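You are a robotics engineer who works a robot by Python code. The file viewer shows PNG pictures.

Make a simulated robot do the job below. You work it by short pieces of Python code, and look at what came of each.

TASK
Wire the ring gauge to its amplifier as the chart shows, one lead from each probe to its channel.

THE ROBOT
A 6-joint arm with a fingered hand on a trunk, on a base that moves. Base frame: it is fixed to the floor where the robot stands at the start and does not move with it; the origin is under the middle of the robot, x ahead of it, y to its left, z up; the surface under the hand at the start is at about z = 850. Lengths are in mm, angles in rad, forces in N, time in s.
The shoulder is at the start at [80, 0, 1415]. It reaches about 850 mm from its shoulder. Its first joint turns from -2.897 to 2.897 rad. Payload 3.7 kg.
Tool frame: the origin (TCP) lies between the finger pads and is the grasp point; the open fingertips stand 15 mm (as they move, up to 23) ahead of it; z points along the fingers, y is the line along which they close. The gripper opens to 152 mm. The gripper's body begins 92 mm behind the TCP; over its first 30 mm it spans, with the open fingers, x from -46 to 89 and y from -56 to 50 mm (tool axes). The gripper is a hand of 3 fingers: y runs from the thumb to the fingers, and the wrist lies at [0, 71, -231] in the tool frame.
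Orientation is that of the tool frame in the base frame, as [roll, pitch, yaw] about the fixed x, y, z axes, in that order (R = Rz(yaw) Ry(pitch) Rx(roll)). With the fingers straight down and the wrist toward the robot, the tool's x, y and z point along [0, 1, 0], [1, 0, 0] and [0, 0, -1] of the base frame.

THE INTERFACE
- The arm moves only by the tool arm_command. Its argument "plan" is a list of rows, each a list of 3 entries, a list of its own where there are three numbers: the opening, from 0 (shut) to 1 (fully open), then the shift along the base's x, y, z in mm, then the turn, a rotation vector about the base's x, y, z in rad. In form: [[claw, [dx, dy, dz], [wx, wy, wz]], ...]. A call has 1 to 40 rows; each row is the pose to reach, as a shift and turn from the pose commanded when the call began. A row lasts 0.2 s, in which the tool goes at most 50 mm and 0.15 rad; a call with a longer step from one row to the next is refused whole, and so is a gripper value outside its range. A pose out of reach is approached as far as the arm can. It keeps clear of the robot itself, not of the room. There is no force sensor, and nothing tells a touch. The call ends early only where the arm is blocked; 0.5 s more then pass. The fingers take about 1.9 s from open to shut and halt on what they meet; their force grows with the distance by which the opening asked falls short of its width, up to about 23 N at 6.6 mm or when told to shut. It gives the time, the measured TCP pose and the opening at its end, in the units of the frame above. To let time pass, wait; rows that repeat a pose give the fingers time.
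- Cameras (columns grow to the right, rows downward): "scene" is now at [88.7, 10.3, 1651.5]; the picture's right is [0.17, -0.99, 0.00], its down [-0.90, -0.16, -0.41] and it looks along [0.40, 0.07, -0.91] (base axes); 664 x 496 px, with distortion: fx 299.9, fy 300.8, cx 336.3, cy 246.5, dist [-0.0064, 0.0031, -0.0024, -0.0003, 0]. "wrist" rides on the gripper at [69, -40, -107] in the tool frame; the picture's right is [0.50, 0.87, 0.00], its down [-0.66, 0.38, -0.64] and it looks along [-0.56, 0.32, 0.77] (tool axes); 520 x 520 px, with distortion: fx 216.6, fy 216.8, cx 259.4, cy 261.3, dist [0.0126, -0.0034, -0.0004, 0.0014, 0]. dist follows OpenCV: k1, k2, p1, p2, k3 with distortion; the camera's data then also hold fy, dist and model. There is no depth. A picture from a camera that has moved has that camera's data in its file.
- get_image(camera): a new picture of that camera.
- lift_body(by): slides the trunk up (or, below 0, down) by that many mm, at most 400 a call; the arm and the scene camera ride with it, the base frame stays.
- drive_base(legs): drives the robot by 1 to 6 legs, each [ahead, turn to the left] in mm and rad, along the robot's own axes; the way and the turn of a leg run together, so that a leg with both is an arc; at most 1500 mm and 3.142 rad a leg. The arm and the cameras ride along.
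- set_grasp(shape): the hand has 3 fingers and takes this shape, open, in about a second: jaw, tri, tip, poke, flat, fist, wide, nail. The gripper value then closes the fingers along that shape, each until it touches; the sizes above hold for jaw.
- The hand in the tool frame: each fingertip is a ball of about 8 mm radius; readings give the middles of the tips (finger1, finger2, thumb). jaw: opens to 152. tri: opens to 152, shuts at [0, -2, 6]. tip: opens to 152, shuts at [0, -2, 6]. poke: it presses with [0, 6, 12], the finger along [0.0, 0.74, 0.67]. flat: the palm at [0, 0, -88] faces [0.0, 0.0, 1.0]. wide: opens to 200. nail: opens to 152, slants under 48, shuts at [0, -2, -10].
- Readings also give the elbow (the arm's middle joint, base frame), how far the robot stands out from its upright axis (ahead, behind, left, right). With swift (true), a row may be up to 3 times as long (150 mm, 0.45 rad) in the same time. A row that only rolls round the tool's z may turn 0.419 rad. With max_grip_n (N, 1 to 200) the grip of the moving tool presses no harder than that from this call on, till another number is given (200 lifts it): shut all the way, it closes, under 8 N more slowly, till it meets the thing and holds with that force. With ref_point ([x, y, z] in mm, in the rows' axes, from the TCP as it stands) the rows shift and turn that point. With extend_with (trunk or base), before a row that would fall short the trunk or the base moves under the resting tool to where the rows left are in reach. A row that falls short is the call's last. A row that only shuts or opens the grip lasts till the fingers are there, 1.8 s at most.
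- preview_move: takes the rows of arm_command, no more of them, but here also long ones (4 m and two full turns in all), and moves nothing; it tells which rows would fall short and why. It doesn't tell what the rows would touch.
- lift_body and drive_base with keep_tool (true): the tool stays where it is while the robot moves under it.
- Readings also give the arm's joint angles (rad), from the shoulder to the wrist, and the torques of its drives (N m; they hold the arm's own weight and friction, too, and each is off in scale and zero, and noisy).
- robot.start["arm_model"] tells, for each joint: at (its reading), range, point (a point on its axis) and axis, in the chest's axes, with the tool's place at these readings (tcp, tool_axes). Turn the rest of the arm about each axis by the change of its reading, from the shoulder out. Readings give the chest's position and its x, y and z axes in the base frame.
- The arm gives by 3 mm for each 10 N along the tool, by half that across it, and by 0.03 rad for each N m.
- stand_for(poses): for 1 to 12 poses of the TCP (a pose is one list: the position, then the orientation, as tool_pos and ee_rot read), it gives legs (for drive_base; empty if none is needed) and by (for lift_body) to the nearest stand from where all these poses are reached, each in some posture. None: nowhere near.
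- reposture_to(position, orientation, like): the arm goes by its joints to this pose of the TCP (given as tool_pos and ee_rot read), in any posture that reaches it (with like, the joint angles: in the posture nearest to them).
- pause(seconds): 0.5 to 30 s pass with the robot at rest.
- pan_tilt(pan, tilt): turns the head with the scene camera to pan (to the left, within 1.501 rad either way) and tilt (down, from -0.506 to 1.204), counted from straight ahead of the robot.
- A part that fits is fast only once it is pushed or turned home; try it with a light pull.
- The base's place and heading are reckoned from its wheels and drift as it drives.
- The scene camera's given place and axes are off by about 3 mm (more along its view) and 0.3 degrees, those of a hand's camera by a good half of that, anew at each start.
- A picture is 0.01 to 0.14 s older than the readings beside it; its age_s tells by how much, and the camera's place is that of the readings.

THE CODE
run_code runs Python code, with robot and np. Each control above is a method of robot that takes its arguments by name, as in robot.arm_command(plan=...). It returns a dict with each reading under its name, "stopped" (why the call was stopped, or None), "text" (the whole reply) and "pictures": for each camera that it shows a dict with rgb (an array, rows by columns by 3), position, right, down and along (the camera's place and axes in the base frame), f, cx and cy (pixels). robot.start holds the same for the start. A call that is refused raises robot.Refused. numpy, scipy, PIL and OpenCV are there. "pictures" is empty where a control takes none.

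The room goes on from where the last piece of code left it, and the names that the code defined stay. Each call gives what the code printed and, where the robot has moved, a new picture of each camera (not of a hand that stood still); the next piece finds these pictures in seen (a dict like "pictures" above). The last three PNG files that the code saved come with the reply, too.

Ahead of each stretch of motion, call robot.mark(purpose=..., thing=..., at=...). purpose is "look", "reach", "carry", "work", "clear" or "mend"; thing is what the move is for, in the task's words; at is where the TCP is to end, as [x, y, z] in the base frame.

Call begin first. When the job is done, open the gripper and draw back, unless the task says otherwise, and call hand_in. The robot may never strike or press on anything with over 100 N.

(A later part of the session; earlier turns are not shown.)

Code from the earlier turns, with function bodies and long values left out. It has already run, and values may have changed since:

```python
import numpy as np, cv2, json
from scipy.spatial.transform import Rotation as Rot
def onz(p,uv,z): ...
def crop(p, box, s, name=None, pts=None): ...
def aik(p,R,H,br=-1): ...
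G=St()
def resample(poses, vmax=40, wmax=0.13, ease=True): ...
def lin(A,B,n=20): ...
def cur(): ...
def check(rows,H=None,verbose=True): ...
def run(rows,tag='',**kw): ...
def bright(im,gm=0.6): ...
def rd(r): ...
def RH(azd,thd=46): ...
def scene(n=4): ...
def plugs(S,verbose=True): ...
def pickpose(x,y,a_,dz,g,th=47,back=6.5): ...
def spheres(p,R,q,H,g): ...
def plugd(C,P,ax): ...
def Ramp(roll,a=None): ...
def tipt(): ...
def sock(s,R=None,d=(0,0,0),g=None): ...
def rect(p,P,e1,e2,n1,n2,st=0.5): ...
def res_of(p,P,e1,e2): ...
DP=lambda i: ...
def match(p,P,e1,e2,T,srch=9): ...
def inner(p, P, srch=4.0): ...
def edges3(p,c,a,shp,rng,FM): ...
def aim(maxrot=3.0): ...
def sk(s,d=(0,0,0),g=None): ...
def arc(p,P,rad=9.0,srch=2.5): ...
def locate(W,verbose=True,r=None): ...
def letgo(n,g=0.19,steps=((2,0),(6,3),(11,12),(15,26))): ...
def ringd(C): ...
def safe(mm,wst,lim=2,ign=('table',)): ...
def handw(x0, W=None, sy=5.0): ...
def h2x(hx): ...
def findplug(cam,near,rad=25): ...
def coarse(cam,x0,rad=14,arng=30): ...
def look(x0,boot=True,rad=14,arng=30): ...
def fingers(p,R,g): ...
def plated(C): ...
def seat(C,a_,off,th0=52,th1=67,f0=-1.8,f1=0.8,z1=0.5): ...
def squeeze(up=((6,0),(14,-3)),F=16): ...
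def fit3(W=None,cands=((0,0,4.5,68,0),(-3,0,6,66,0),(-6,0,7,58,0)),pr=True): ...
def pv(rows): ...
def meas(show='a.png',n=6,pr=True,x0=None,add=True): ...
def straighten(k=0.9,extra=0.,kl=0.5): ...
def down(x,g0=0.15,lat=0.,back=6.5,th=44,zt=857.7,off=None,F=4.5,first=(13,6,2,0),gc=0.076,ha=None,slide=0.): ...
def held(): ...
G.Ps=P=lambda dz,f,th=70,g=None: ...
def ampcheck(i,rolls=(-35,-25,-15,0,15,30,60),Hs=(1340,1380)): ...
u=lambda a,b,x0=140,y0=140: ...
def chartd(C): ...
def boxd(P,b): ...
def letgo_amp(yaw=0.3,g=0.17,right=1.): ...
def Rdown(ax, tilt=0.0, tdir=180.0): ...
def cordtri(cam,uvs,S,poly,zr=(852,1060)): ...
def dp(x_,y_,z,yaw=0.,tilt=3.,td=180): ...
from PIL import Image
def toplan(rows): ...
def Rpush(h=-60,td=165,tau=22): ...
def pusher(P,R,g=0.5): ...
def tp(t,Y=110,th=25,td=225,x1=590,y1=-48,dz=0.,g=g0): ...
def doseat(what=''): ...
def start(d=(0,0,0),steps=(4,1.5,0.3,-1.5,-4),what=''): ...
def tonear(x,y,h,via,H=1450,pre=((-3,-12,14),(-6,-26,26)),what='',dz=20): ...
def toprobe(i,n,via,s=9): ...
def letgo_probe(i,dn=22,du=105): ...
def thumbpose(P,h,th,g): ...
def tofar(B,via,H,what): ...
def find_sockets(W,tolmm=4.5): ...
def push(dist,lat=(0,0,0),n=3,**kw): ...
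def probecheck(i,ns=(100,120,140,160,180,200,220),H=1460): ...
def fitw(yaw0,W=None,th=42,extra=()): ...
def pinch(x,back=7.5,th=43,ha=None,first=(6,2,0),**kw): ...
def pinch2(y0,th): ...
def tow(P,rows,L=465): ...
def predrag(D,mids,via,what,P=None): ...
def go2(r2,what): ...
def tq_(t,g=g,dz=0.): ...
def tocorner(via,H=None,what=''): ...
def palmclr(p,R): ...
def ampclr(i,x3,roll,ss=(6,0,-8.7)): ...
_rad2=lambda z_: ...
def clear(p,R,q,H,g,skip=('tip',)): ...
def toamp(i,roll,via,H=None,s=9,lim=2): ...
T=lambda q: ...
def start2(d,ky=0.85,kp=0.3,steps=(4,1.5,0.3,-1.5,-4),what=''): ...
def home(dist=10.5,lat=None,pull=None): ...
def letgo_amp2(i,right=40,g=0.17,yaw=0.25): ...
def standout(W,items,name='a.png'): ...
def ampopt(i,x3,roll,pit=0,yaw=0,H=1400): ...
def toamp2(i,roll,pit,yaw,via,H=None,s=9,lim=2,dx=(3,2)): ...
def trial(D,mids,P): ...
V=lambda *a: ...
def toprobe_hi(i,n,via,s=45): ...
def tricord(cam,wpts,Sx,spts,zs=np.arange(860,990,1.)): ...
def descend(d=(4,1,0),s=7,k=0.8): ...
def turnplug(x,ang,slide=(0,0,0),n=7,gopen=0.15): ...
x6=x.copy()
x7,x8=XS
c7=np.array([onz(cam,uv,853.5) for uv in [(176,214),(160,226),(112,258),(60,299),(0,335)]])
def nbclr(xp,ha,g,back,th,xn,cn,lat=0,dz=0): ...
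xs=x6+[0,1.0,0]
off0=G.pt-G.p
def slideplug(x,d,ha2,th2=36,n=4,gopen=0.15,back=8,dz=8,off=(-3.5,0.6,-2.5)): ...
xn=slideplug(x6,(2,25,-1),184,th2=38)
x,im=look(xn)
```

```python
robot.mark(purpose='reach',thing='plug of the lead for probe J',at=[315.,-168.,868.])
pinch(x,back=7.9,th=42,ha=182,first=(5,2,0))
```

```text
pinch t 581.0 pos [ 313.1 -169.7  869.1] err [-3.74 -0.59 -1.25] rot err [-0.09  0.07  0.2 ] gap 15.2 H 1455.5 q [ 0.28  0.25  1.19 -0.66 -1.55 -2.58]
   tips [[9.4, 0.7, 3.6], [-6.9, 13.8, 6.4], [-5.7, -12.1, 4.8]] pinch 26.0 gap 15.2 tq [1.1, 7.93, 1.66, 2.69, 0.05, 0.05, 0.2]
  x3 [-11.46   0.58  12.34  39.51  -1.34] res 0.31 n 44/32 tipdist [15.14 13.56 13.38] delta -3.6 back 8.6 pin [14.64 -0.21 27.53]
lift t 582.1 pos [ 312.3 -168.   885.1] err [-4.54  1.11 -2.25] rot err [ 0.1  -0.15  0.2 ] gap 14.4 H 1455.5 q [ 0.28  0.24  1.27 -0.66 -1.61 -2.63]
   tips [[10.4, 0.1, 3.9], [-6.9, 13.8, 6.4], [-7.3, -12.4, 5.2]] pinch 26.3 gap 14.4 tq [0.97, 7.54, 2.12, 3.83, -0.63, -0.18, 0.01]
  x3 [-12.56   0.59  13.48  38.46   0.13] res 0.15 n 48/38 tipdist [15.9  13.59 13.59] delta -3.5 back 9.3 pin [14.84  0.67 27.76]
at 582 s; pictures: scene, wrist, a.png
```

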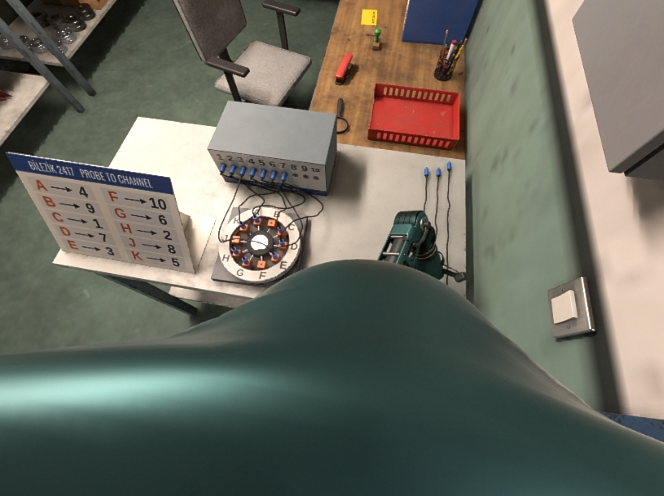

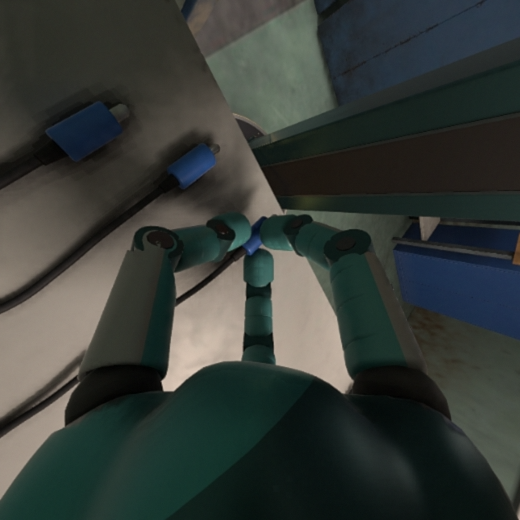

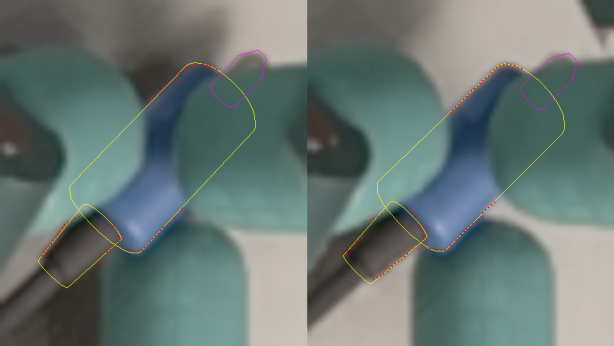

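```python
D=(V(105,-163,936),RH(170,38),G.g)
mids=[(V(270,-166,912),RH(179,41),G.g),(V(190,-165,930),RH(174,39),G.g)]
r1=trial(D,mids,(779,-179))
r2=predrag(D,mids,via=[(280,-125,1005),(465,-35,1055),(590,95,1052)],what='lead for probe J',P=(779,-179))
```

```text
[0.35, 0.29, 0.26, 0.23, 0.19, 0.15, 0.11, 0.09]
rows 8 margin 0.09 max dq 0.18 q end [ 0.69 -0.31  2.09 -0.64 -1.65 -2.91] {'table': (30, 'knuck', 0)}
(array([ 563., -174.]), -1)
rows 8 margin 0.09 max dq 0.18 q end [ 0.69 -0.31  2.09 -0.64 -1.65 -2.91] {'table': (30, 'knuck', 0)}
rows 24 margin 0.12 max dq 0.19 q end [ 0.03  0.53  1.29  0.79 -1.82  0.24] {'amp': (18, 'knuck', 23)}
every row is in reach
expect (array([ 563., -174.]), -1)
draw t 584.1 pos [ 100.1 -161.3  934.9] err [-4.9  1.7 -1.1] rot err [0.2  0.27 0.14] gap 13.6 H 1455.5 q [ 0.7  -0.32  2.09 -0.64 -1.64 -2.92]
  px [448.6 165.5] at 816 -255 az -2
  px [222.2 167.5] at 677 508 az 5
  px [232.2 169. ] at 677 472 az 8
  px [242.2 170.2] at 678 437 az 2
  px [252.4 171.6] at 678 401 az 8
  px [438.2 171.5] at 785 -221 az -0
  px [262.9 173.2] at 678 364 az 4
  px [273.  174.8] at 677 329 az 3
  px [283.2 176.4] at 677 293 az -1
  px [421.4 228.4] at 558 -177 az 3
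  px [274.2 254.9] at 395 251 az 20
  px [245.  259.8] at 365 332 az 20
  x3 [-14.12   0.77  14.9   35.54  -2.52] res 0.22 n 49/28 tipdist [14.92 13.85 13.75] delta -4.2 back 9.3 pin [15.47 -0.84 27.14]
at 584 s; pictures: scene, wrist, s.png, b.png
```

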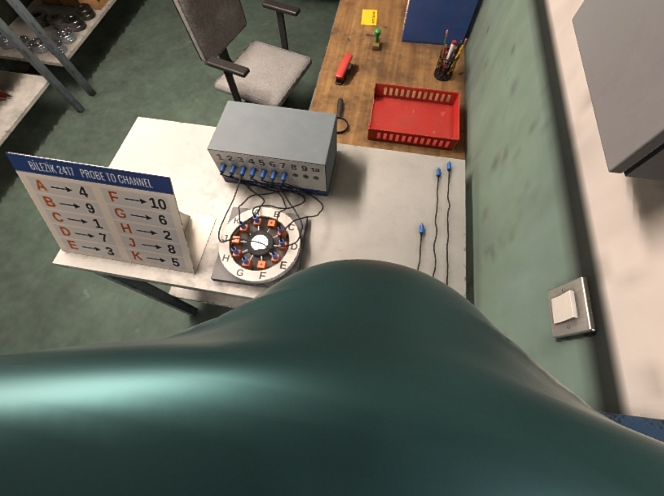

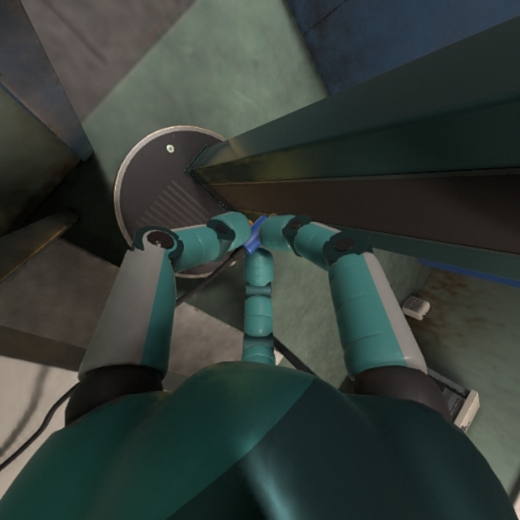

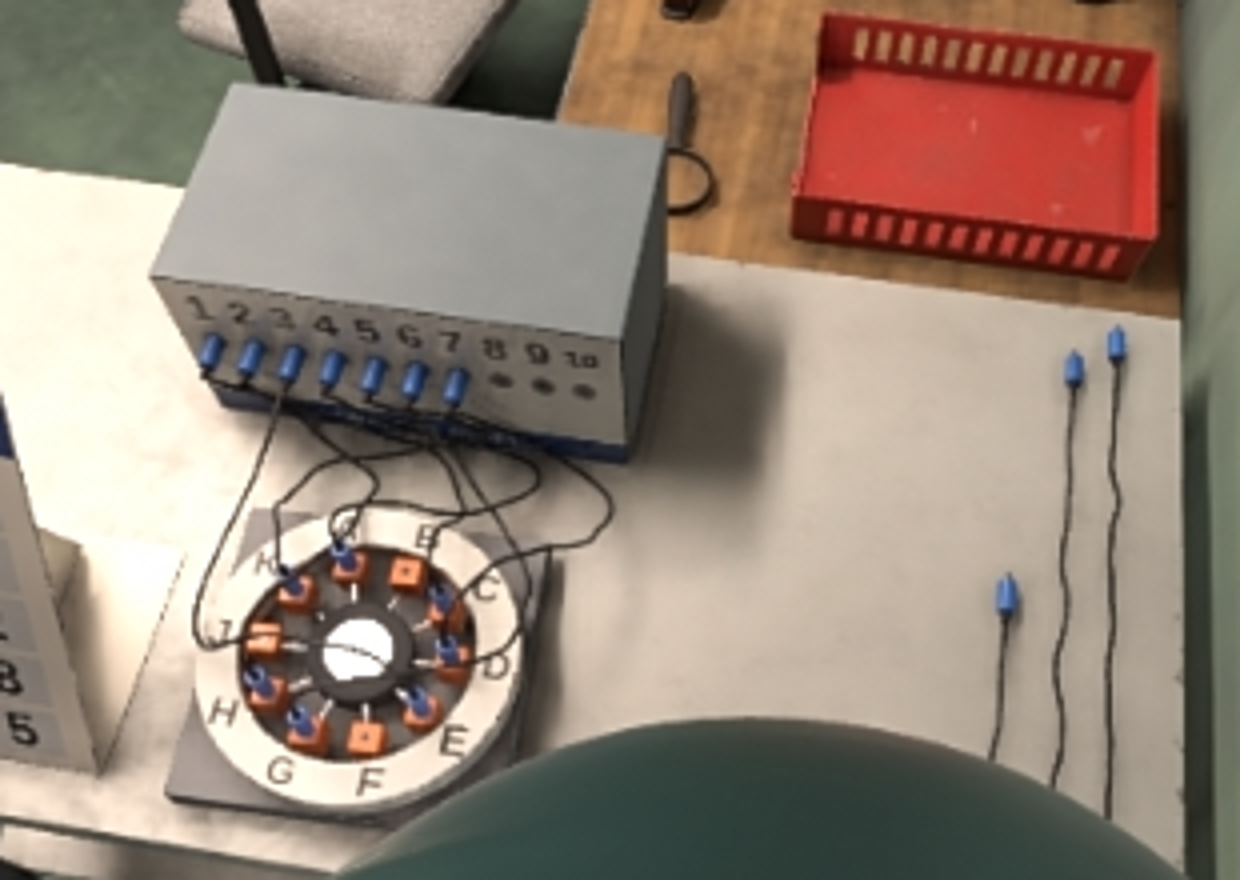

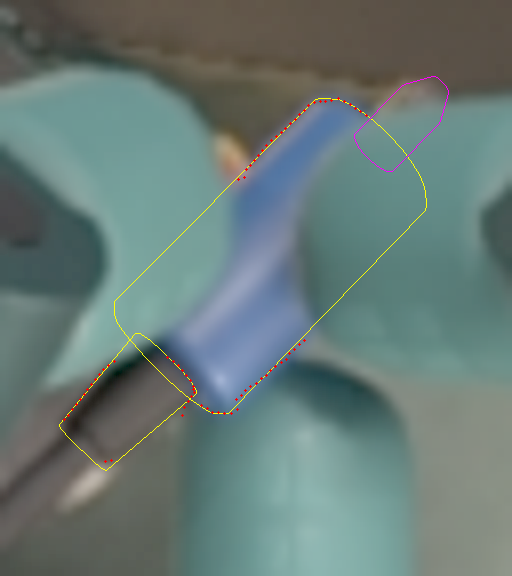

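```python
try: go2(r2,'plug of the lead for probe J')
except RuntimeError as ex: print(ex)
```

```text
to corner t 589.4 pos [ 624.2  136.9 1036.3] err [-3.02  2.61 -2.79] rot err [0.07 0.19 0.39] gap 12.9 H 1455.5 q [ 0.03  0.52  1.29  0.79 -1.82  0.23]
   tips [[10.4, 0.0, 3.7], [-6.9, 13.8, 6.4], [-7.3, -12.4, 5.2]] pinch 26.3 gap 12.9 tq [0.97, 11.54, 2.12, 3.77, 1.3, 0.49, 0.05]
  x3 [-14.36   0.36  15.46  38.     0.79] res 0.19 n 48/40 tipdist [17.06 14.03 13.78] delta -4.6 back 9.9 pin [14.76  0.86 28.75]
[-3.85  1.44 -3.48]
at 589 s; pictures: scene, wrist, b.png
```

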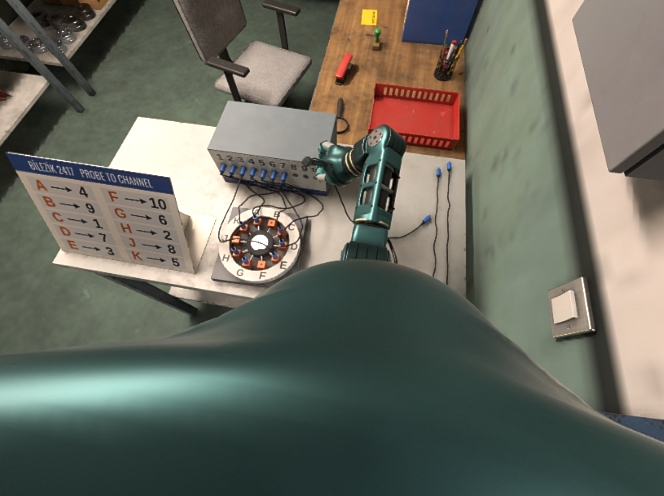

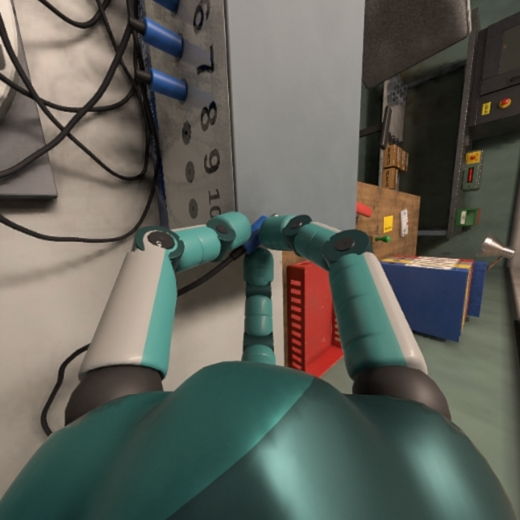

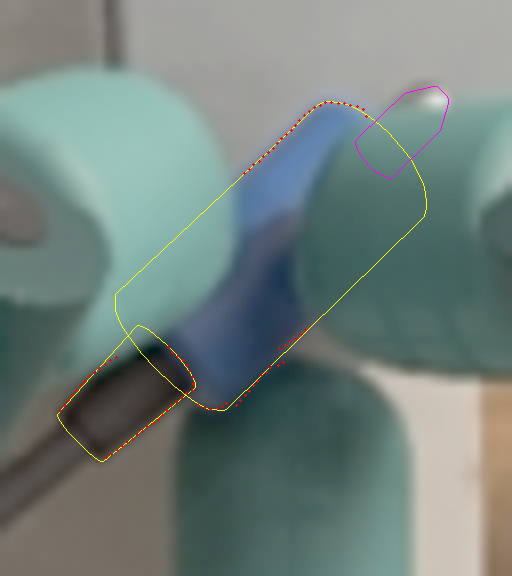

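```python
OFFS=np.array([-3.3,0.6,-1.0]); doseat('plug of the lead for probe J')
a0=G.a; tp0=tipt(); probecheck(8,(130,150,170,180,190,200,210,220,230,240,260,280,300,320,340),G.H)
S=scene(); plugs(S); Spre=S
```

```text
touch t 590.3 pos [ 623.8  133.5 1028.9] err [-2.84 -0.01 -1.08] rot err [-0.02 -0.32  0.39] gap 12.9 H 1456.3 q [ 0.04  0.51  1.28  0.79 -1.79  0.19]
press t 591.7 pos [ 623.4  134.5 1017.9] err [-3.13  1.08 -2.09] rot err [-0.16 -0.32  0.1 ] gap 13.4 H 1456.2 q [ 0.1   0.41  1.22  0.96 -1.58 -0.11]
   tips [[15.2, -0.0, 5.0], [-6.9, 11.8, 6.2], [-7.1, -11.9, 5.9]] pinch 23.8 gap 13.4 tq [0.84, 10.0, 1.73, 3.87, 0.86, 0.08, 0.22]
  x3 [ 0.94 -0.04  6.72 67.85 -1.82] res 0.21 n 59/51 tipdist [13.61 13.89 14.11] pin tip [11.58 -0.94 32.12] 
squeeze t 593.1 pos [ 620.3  131.2 1033.7] err [-3.94 -0.29 -0.99] rot err [-0.2  -0.08  0.19] gap 12.5 H 1456.2 q [ 0.1   0.39  1.29  0.96 -1.62 -0.06]
   tips [[14.3, 0.1, 5.7], [-5.1, 10.1, 5.5], [-6.4, -10.4, 4.7]] pinch 20.6 gap 12.5 tq [0.75, 10.24, 2.25, 3.77, 1.41, 0.36, 0.04]
  x3 [ 1.55 -0.44  5.27 73.89 -1.15] res 0.30 n 45/49 tipdist [12.3  12.24 12.38] pin tip [ 8.98 -0.98 31.71] 
J 130 m -0.47 / -0.03 None  g0.00 nb 9.7 g0.19 nb 5.8 {'chart': (14, 'wrist'), 'ring': (12, 'knuck')}
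J 150 m -0.20 / -0.18 None  g0.00 nb 16.1 g0.19 nb 15.6 {'ring': (12, 'knuck')}
J 170 m 0.17 / -0.06 [-0.76 -1.77 -0.76]  g0.00 nb 4.6 g0.19 nb 4.6 {'ring': (12, 'knuck')}
J 180 m 0.29 / 0.03 [-0.82 -1.72 -0.95]  g0.00 nb -1.3 g0.19 nb -2.3 {'ring': (12, 'knuck')}
J 190 m 0.37 / 0.13 [-0.85 -1.64 -1.13]  g0.00 nb -6.2 g0.19 nb -9.7 {'ring': (12, 'knuck')}
J 200 m 0.47 / 0.23 [-0.85 -1.53 -1.29]  g0.00 nb -10.0 g0.19 nb -10.5 {'ring': (12, 'knuck')}
J 210 m 0.59 / 0.34 [-0.83 -1.42 -1.45]  g0.00 nb -6.3 g0.19 nb -9.9 {'ring': (12, 'knuck')}
J 220 m 0.72 / 0.45 [-0.78 -1.29 -1.62]  g0.00 nb -1.4 g0.19 nb -4.7 {'ring': (12, 'knuck')}
J 230 m 0.84 / 0.56 [-0.69 -1.17 -1.8 ]  g0.00 nb 0.5 g0.19 nb -7.2 {'ring': (12, 'knuck')}
J 240 m 0.96 / 0.65 [-0.57 -1.05 -2.01]  g0.00 nb 1.2 g0.19 nb -3.6 {'ring': (12, 'knuck')}
J 260 m 0.49 / 0.41 [-0.22 -0.88 -2.51]  g0.00 nb 8.6 g0.19 nb 7.6 {'ring': (12, 'knuck')}
J 280 m -0.09 / -0.01 [ 0.22 -0.86 -3.1 ]  g0.00 nb 10.9 g0.19 nb 10.1 {'ring': (12, 'knuck')}
J 300 m 0.32 / 0.12 [ 0.57 -0.99  2.68]  g0.00 nb 3.0 g0.19 nb -1.1 {'ring': (12, 'knuck')}
J 320 m 0.58 / 0.47 [ 0.78 -1.17  2.28]  g0.00 nb 1.0 g0.19 nb -5.8 {'ring': (12, 'knuck')}
J 340 m 0.25 / 0.40 [ 0.87 -1.34  1.91]  g0.00 nb -10.0 g0.19 nb -10.5 {'ring': (12, 'knuck')}
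  px [448.7 165.3] at 817 -255 az -2
  px [222.5 167.3] at 678 507 az 11
  px [232.2 169. ] at 677 472 az 8
  px [242.3 170.4] at 677 437 az 5
  px [252.5 171.6] at 678 401 az 8
  px [438.4 171.5] at 785 -221 az -1
  px [262.9 173.5] at 677 364 az 5
  px [273.1 174.9] at 677 328 az -1
  px [283.3 176.4] at 676 293 az 2
  px [432.  223.2] at 581 -208 az -31
at 593 s; pictures: scene, wrist, a.png
```

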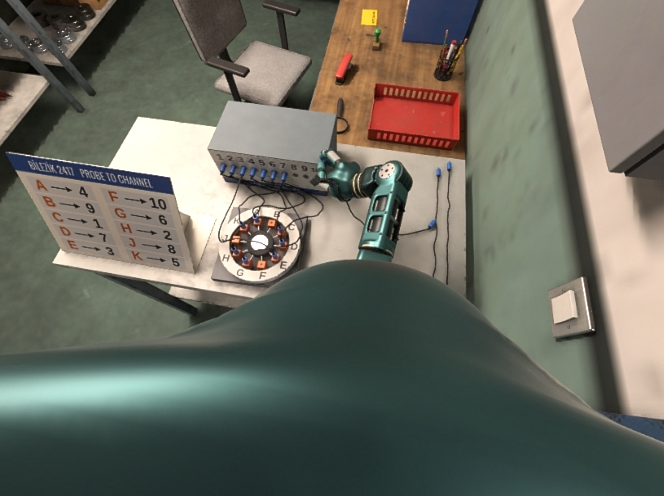

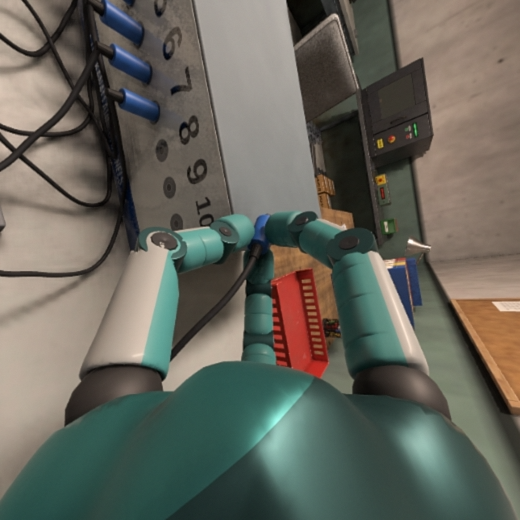

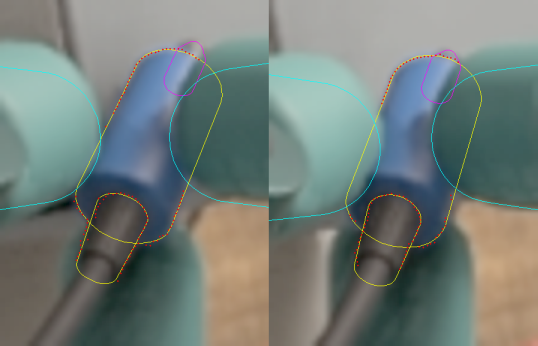

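```python
e=toprobe_hi(8,264,[(545,205,1068),(450,325,1062)],s=58)
```

```text
rows 28 margin 0.34 max dq 0.11 q end [-0.8   0.26  1.69 -0.11 -1.1  -2.66] {'amp': (16, 'knuck', 0), 'p7': (49, 'knuck', 27), 'p9': (52, 'knuck', 27)}
every row is in reach
to probe t 599.1 pos [407.  364.  985.6] err [-3.55  0.47 -1.95] rot err [ 0.01 -0.29  0.1 ] gap 11.9 H 1456.2 q [-0.81  0.25  1.69 -0.12 -1.09 -2.66]
   tips [[14.3, 0.1, 5.7], [-5.1, 10.1, 5.5], [-6.4, -10.4, 4.7]] pinch 20.6 gap 11.9 tq [1.56, 10.06, 2.08, 4.47, 0.25, 1.24, 0.27]
  x3 [ 1.68 -0.43  5.12 75.82 -0.33] res 0.25 n 48/35 tipdist [12.27 12.37 12.49] pin tip [ 8.2  -0.59 31.81] 
  locate p5 arc 0 sd [0.59 0.31 0.78] res 0.2 tool-cmd [-3.09  0.28 -2.89]
  tip-socket [-3.31  1.22 55.24] axis off 2.3 deg [-0.01  0.04 -1.  ]
  px [448.6 165.5] at 816 -255 az -2
  px [222.3 167.4] at 678 508 az 9
  px [232.2 169. ] at 677 472 az 8
  px [242.3 170.4] at 677 436 az 5
  px [252.4 171.7] at 678 401 az 5
  px [438.4 171.5] at 785 -221 az -1
  px [263.  173.2] at 678 364 az 3
  px [273.1 174.9] at 677 328 az 7
  px [283.2 176.4] at 677 293 az -1
  px [328. 201.] at 607 127 az -73
at 602 s; pictures: scene, wrist, a.png, s.png, w.png
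```

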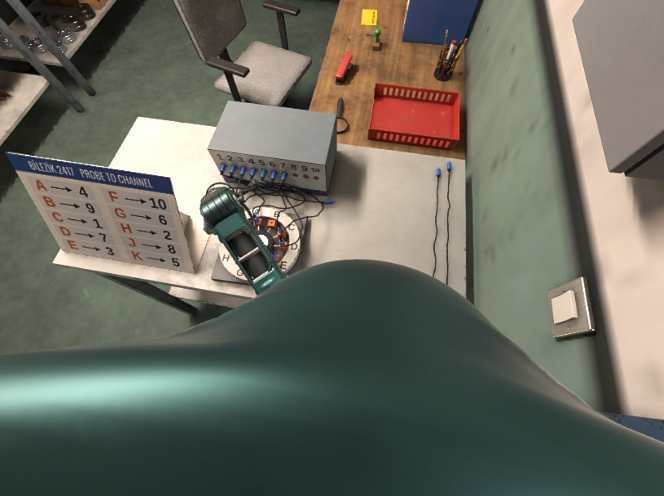

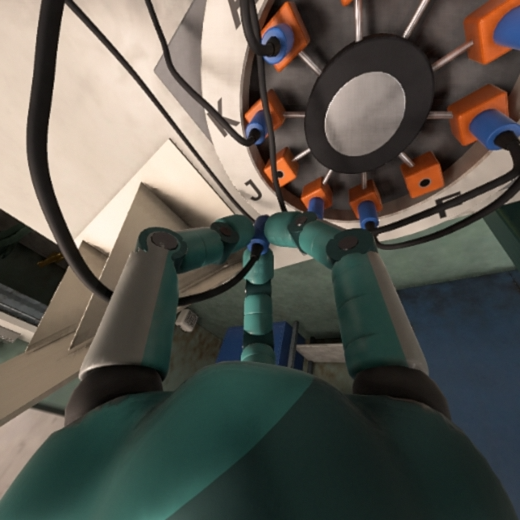

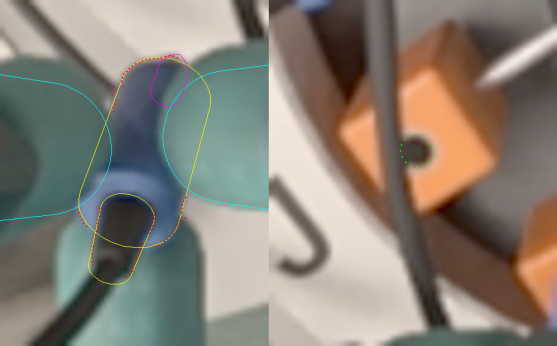

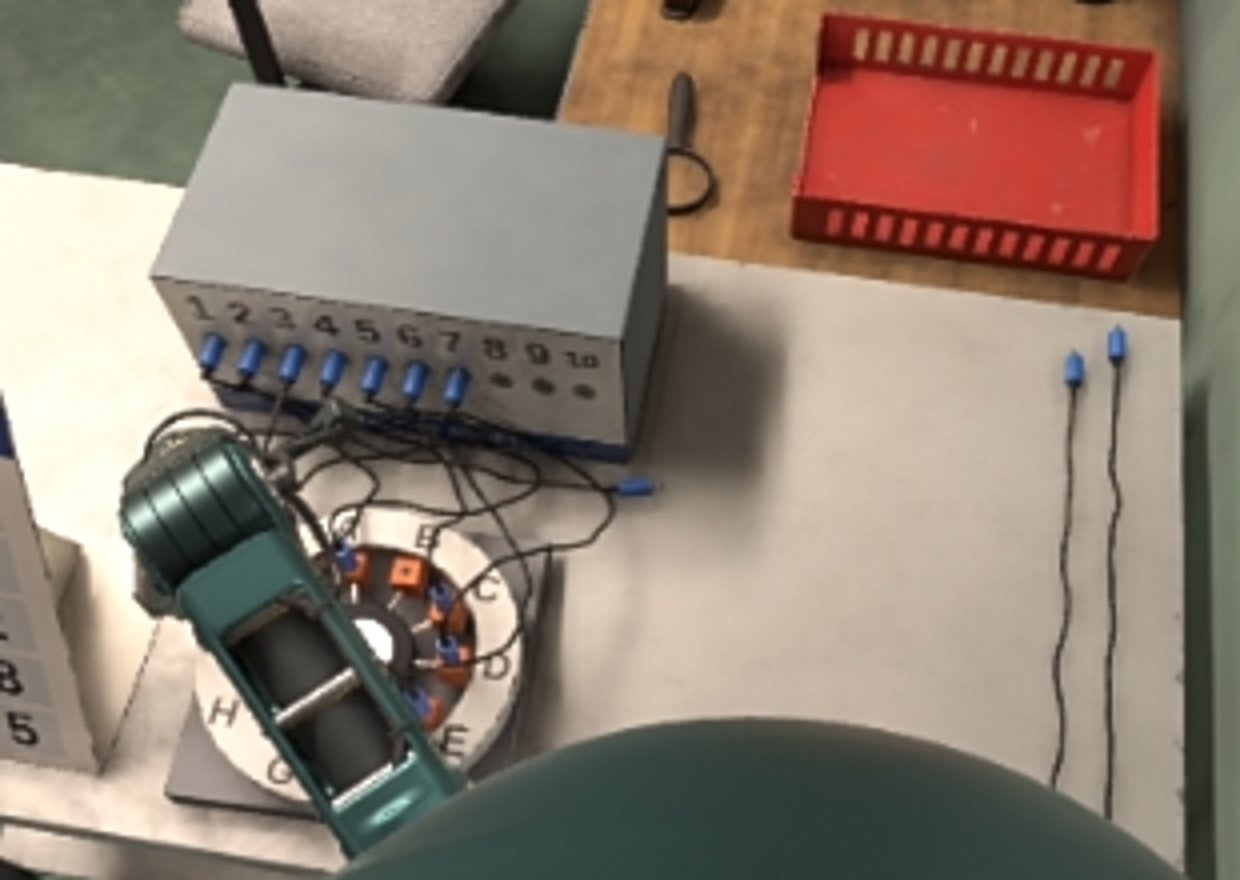

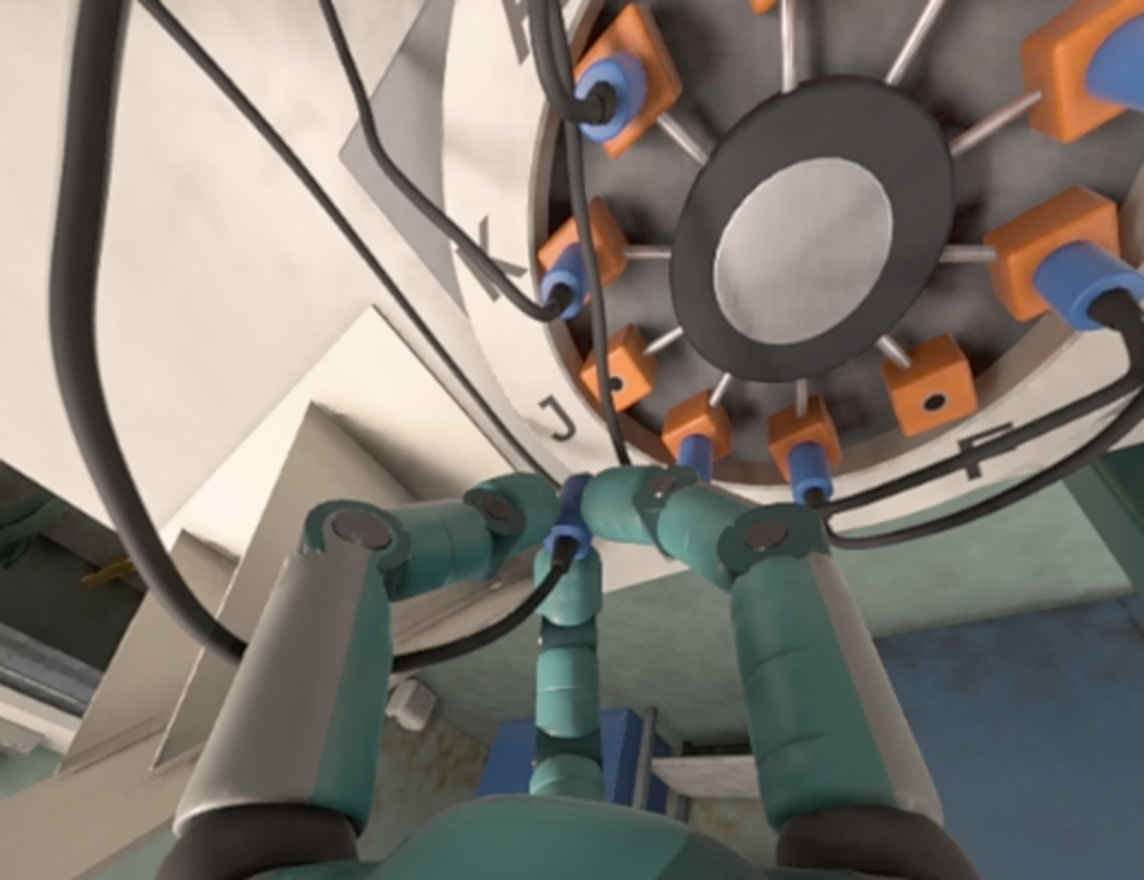

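```python
box=(212,200,292,275); im=bright(crop(Spre,box,13),0.5).copy()
Image.fromarray(im).save('s.png')
im=bright(crop(G.cam,(200,60,400,300),4.5),0.55); Image.fromarray(im).save('w.png')
```

```text
at 602 s; pictures: s.png, w.png
```

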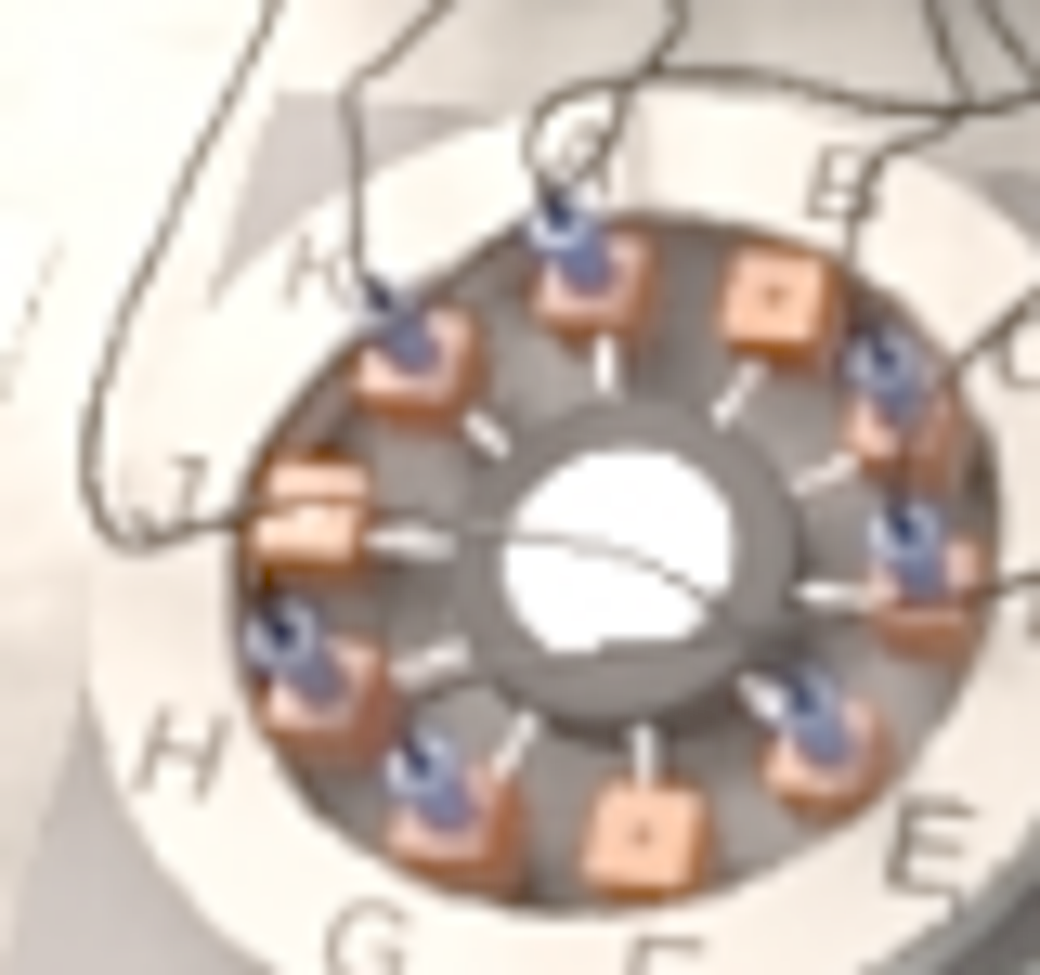

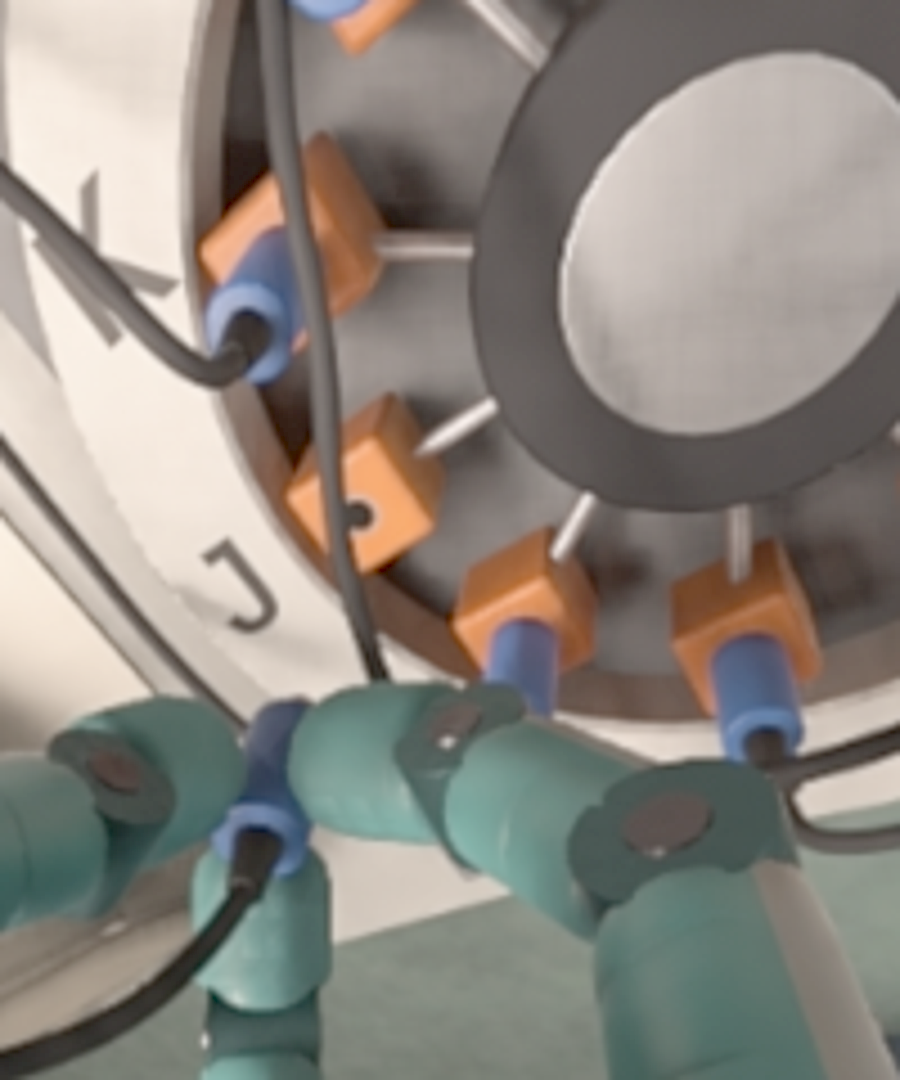

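```python
cs=lambda L:(np.array(L,float)+.5)/13-.5+[212,200]; cw=lambda L:(np.array(L,float)+.5)/4.5-.5+[200,60]
print('H'); CH_=tricord(G.cam,cw([(272,30),(300,230),(322,380),(333,500),(352,600),(378,675)]),Spre,cs([(275,600),(255,540),(265,470),(330,375),(400,290),(500,235),(590,170),(625,90)]))
print('E'); CE_=tricord(G.cam,np.vstack([cw([(0,440),(120,610),(235,720)]),[[400,243],[450,233],[500,205]]]),Spre,cs([(720,610),(620,545),(500,530),(330,495),(230,525),(140,545),(90,470),(130,300),(270,10)]))
for z in (945,955,965): print(z,[onz(Spre,uv,z).round()[:2].tolist() for uv in cs([(500,530),(330,495),(230,525),(140,545),(90,470),(130,300)])])
print(G.S); B=sock(-8.6); C,r_=fingers(B[0],B[1],0); print(np.c_[C,r_][[0,3,7,10,14,20,23,27,30,34,40,43,47,50,54]].round(1))
```

```text
H
[260.  66.] [476. 330. 920.] 0.11 z range [915. 924.]
[266. 111.] [459. 334. 934.] 0.1 z range [930. 937.]
[271. 144.] [445. 337. 946.] 0.07 z range [943. 949.]
[274. 171.] [429. 347. 941.] 0.07 z range [860. 946.]
[278. 193.] [411. 357. 934.] 0.06 z range [902. 941.]
[284. 210.] [400. 358. 940.] 0.44 z range [934. 947.]
E
[200. 157.] [460. 423. 892.] 0.16 z range [880. 901.]
[226. 195.] [425. 408. 917.] 0.15 z range [913. 923.]
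[252. 220.] [396. 398. 925.] 0.04 z range [924. 926.]
[400. 243.] [377. 293. 983.] 0.38 z range [982. 985.]
[450. 233.] [377. 274. 985.] 0.22 z range [984. 986.]
[500. 205.] [377. 255. 976.] 0.24 z range [974. 977.]
945 [[393.0, 301.0], [394.0, 339.0], [384.0, 358.0], [376.0, 375.0], [391.0, 391.0], [432.0, 396.0]]
955 [[389.0, 297.0], [390.0, 335.0], [380.0, 353.0], [373.0, 370.0], [387.0, 386.0], [427.0, 390.0]]
965 [[385.0, 293.0], [386.0, 330.0], [376.0, 348.0], [369.0, 365.0], [383.0, 380.0], [423.0, 385.0]]
[410.76 364.11 896.58]
[[409.6 352.  911.5   8.5]
 [408.7 342.1 915.9  10. ]
 [407.8 332.3 920.3  10.5]
 [407.2 324.3 928.7  10.5]
 [406.3 312.2 941.3  11.5]
 [400.4 371.7 917.1   8.5]
 [393.6 374.4 925.1  10. ]
 [386.9 377.1 933.1  10.5]
 [382.4 377.3 943.8  10.5]
 [375.6 377.6 959.9  11.5]
 [422.8 369.5 916.6   8.5]
 [430.2 370.8 924.4  10. ]
 [437.7 372.1 932.1  10.5]
 [442.5 371.3 942.6  10.5]
 [449.9 370.2 958.4  11.5]]
at 602 s; pictures: none, as the robot has not moved
```

```python
def descend2(d,prof=((46,0.7),(34,1),(22,1),(14,0.6),(9,0.15),(7,0)),k=0.8):
    G.off=G.pt-G.p; v=np.cross(G.Rt@G.a,G.Sa); G.Rs=Rot.from_rotvec(v*k).as_matrix()@G.R; G.dR=G.Rt@G.R.T; G.off[2]+=0.7
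    d=np.array(d,float); rows=[sk(s,d*f) for s,f in prof]
    mm,dq,wst=check(rows); safe(mm,wst,lim=0); r=run(rows,'down'); rd(r); e=meas(); Image.fromarray(bright(crop(G.cam,(60,60,460,360),2.6),0.7)).save('w.png'); return e
e=descend2((2,14,0))
```

```text
rows 6 margin 0.36 max dq 0.05 q end [-0.81  0.26  1.51 -0.15 -0.95 -2.64] {'plate': (53, 'knuck', 5), 'ring': (33, 'knuck', 5), 'p7': (24, 'knuck', 5), 'p0': (54, 'knuck', 5), 'p6': (52, 'fing', 5), 'p9': (15, 'knuck', 5)}
down t 607.8 pos [412.9 362.7 937.2] err [-0.74 -0.63 -1.44] rot err [ 0.02 -0.2   0.17] gap 11.9 H 1456.2 q [-0.81  0.25  1.52 -0.16 -0.94 -2.63]
   tips [[14.3, 0.1, 5.7], [-5.1, 10.1, 5.5], [-6.4, -10.4, 4.7]] pinch 20.6 gap 11.9 tq [1.19, 8.86, 2.09, 4.57, 0.1, 0.95, 0.16]
  x3 [ 1.59 -0.53  4.97 78.28 -0.24] res 0.27 n 49/37 tipdist [12.47 12.46 12.43] pin tip [ 6.97 -0.64 31.92] 
  locate p5 arc 0 sd [0.62 0.28 0.66] res 0.1 tool-cmd [-2.25 -0.58 -1.66]
  tip-socket [1.   0.23 7.74] axis off 2.7 deg [ 0.    0.05 -1.  ]
at 608 s; pictures: scene, wrist, a.png, w.png
```

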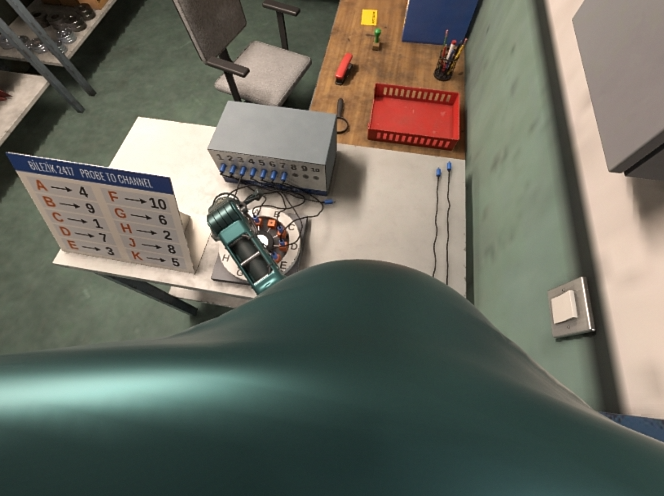

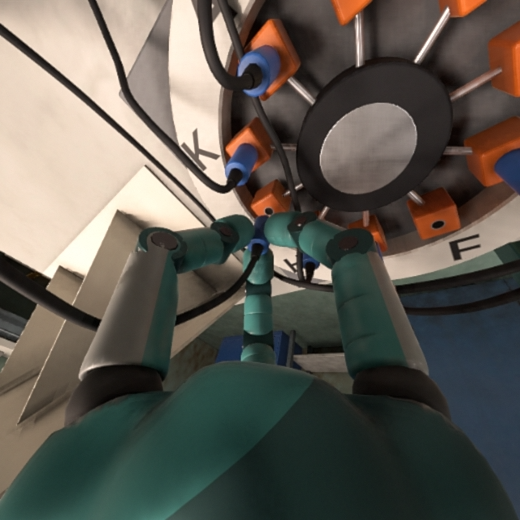

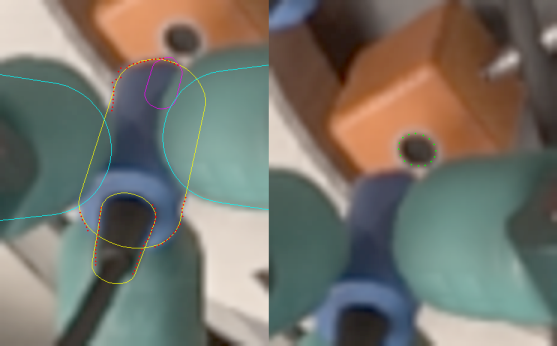

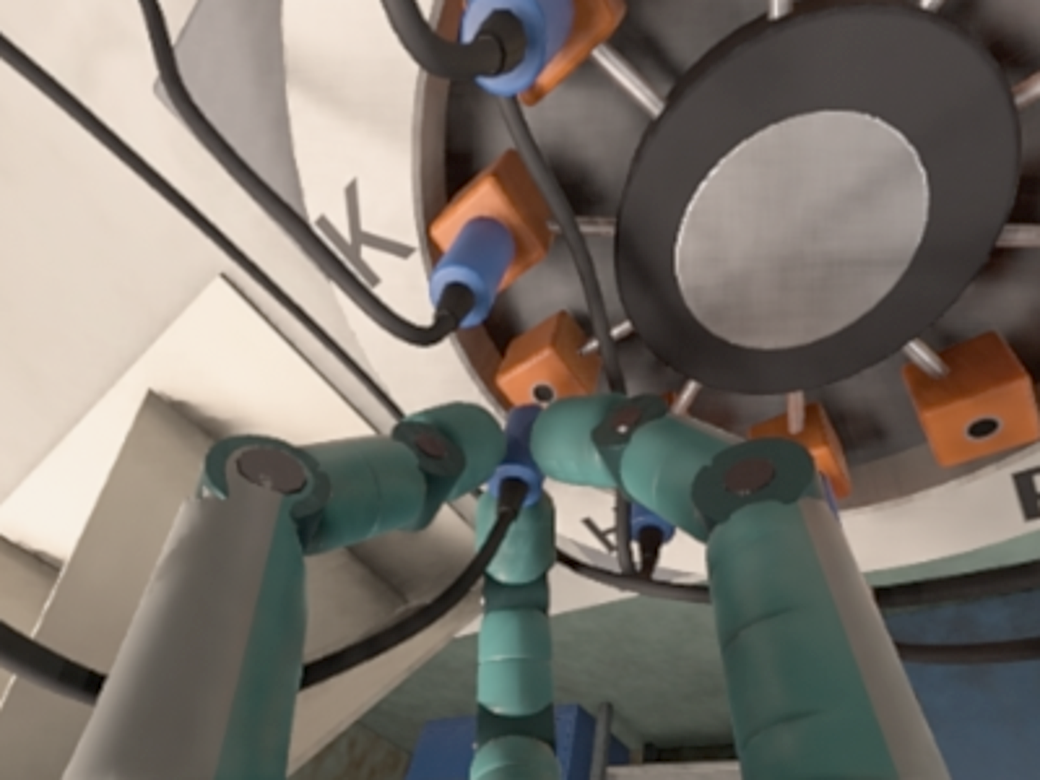

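```python
e=start(what='plug into probe J',steps=(4,1.5,0.2,-2,-4.5))
```

```text
rows 6 margin 0.37 max dq 0.02 q end [-0.82  0.27  1.44 -0.19 -0.91 -2.62] {'table': (59, 'knuck', 5), 'plate': (37, 'knuck', 5), 'ring': (17, 'knuck', 5), 'p7': (21, 'knuck', 4), 'p0': (52, 'fing', 5), 'p6': (48, 'fing', 5), 'p9': (11, 'knuck', 4)}
in t 609.4 pos [409.9 365.  926.1] err [-2.75  0.82 -0.34] rot err [-0.15 -0.13  0.03] gap 12.2 H 1455.2 q [-0.83  0.27  1.46 -0.2  -0.94 -2.61]
   tips [[14.3, 0.1, 5.7], [-5.1, 10.1, 5.5], [-6.4, -10.4, 4.7]] pinch 20.6 gap 12.2 tq [-0.34, 8.81, 1.88, 3.29, 0.5, 0.83, 0.3]
  x3 [ 1.82 -0.43  4.46 76.99 -1.64] res 0.25 n 49/38 tipdist [12.2  12.42 12.66] pin tip [ 7.66 -1.17 31.28] 
  locate p5 arc 0 sd [0.62 0.28 0.64] res 0.1 tool-cmd [-2.89 -0.19  0.3 ]
  tip-socket [-0.23 -0.63 -2.07] axis off 1.5 deg [ 0.02 -0.02 -1.  ]
at 609 s; pictures: scene, wrist, a.png
```

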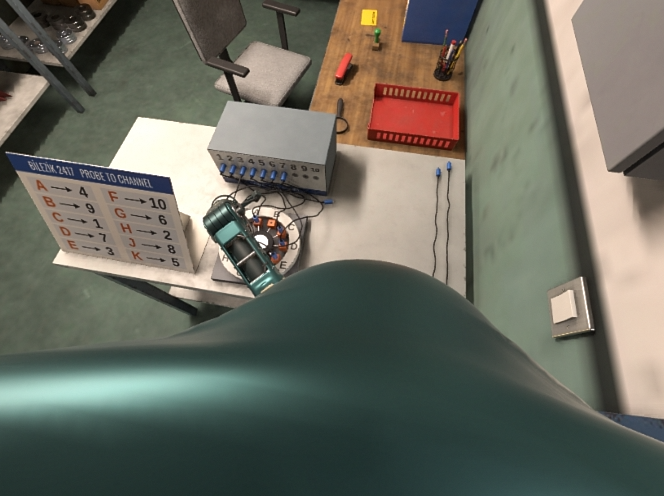

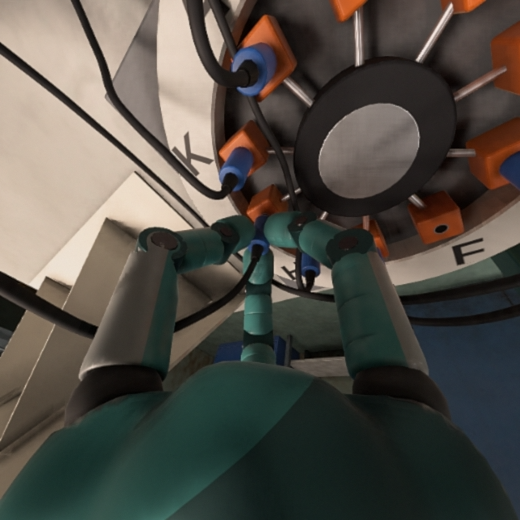

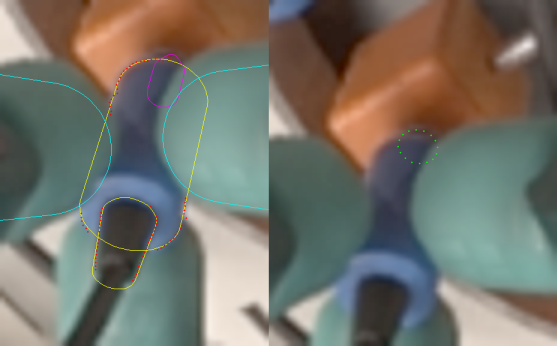

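```python
print(home(10.5))
```

```text
push t 610.5 pos [411.5 364.1 919.5] err [-1.27 -0.39  3.56] rot err [-0.13 -0.18 -0.04] gap 12.1 H 1455.2 q [-0.83  0.27  1.44 -0.21 -0.91 -2.6 ]
   tips [[14.7, -0.2, 5.4], [-5.1, 10.1, 5.5], [-6.4, -10.4, 4.7]] pinch 20.6 gap 12.1 tq [-0.65, 6.76, 2.0, 1.45, 0.7, 0.49, 0.26]
  x3 [ 1.62 -0.49  4.17 77.02 -1.2 ] res 0.25 n 49/39 tipdist [12.39 12.39 12.48] pin tip [ 7.38 -1.03 31.01] 
  locate p5 arc 0 sd [0.63 0.28 0.62] res 0.1 tool-cmd [-2.27  0.05  4.36]
  tip-socket [ 0.49  0.19 -8.18] axis off 1.2 deg [ 0.02 -0.01 -1.  ]
  depth 8.2, give 6.0
push t 611.1 pos [409.9 363.6 921. ] err [-2.87 -0.89 -3.26] rot err [-0.41 -0.12 -0.06] gap 12.2 H 1453.5 q [-0.83  0.27  1.45 -0.2  -0.93 -2.61]
   tips [[14.7, -0.2, 5.4], [-5.1, 10.1, 5.5], [-6.4, -10.4, 4.7]] pinch 20.6 gap 12.2 tq [-1.7, 9.28, 2.07, 4.49, 0.88, 1.15, 0.35]
  x3 [ 1.55 -0.55  5.08 75.81 -3.12] res 0.29 n 49/36 tipdist [12.41 12.31 12.43] pin tip [ 8.06 -2.   31.73] 
  locate p5 arc 0 sd [0.63 0.27 0.62] res 0.0 tool-cmd [-2.7  -0.34 -3.17]
  tip-socket [ 0.82 -0.88 -8.25] axis off 3.4 deg [ 0.04 -0.04 -1.  ]
  pulled: depth 8.2, give -1.5
True
at 611 s; pictures: scene, wrist, a.png
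```

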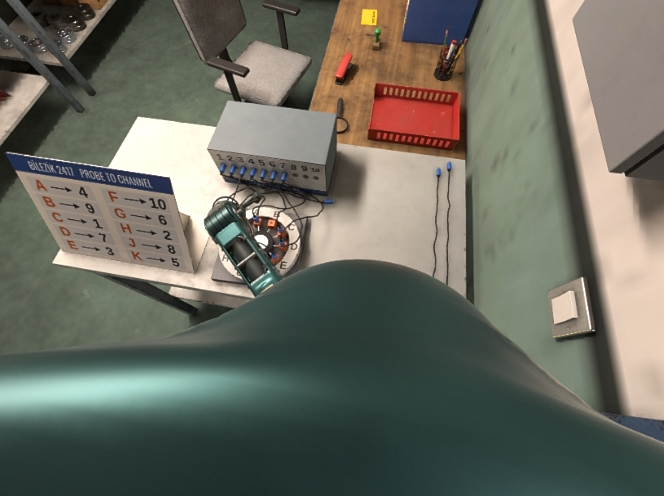

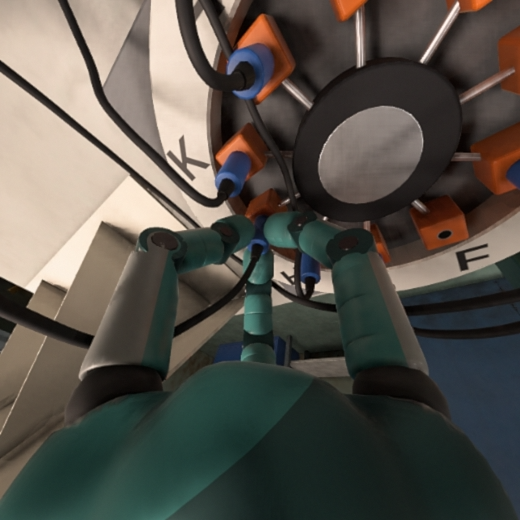

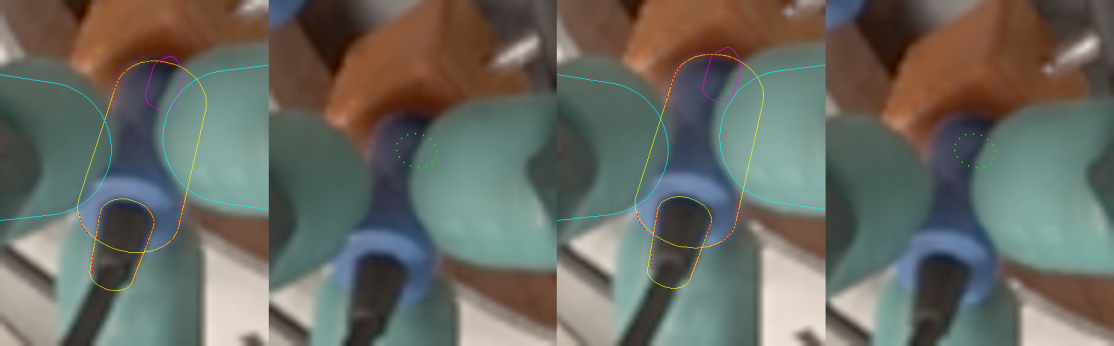

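```python
pl=letgo_probe(8,dn=26,du=115)
```

```text
rows 6 margin 0.26 max dq 0.16 q end [-0.78  0.3   1.87 -0.12 -1.36 -2.74] {'table': (59, 'knuck', 1), 'plate': (37, 'knuck', 1), 'ring': (17, 'knuck', 1), 'p8': (7, 'knuck', 0), 'p7': (22, 'knuck', 0), 'p0': (52, 'fing', 0), 'p6': (47, 'fing', 1), 'p9': (11, 'knuck', 0)}
every row is in reach
let go t 613.4 pos [ 404.8  338.  1037. ] err [-5.25 -0.63 -2.26] rot err [-0.05 -0.08 -0.03] gap 24.4 H 1455.2 q [-0.79  0.29  1.88 -0.13 -1.36 -2.73]
  px [448.7 165.3] at 817 -255 az -2
  px [222.8 166.2] at 683 508 az 10
  px [232.2 169. ] at 677 472 az 8
  px [242.4 170.4] at 677 436 az 4
  px [438.4 171.5] at 785 -221 az -1
  px [262.9 173.2] at 678 364 az 9
  px [273.1 174.8] at 677 328 az 4
  px [283.2 176.5] at 676 293 az -2
  px [323. 202.] at 600 142 az -43
at 614 s; pictures: scene, wrist, s.png
```

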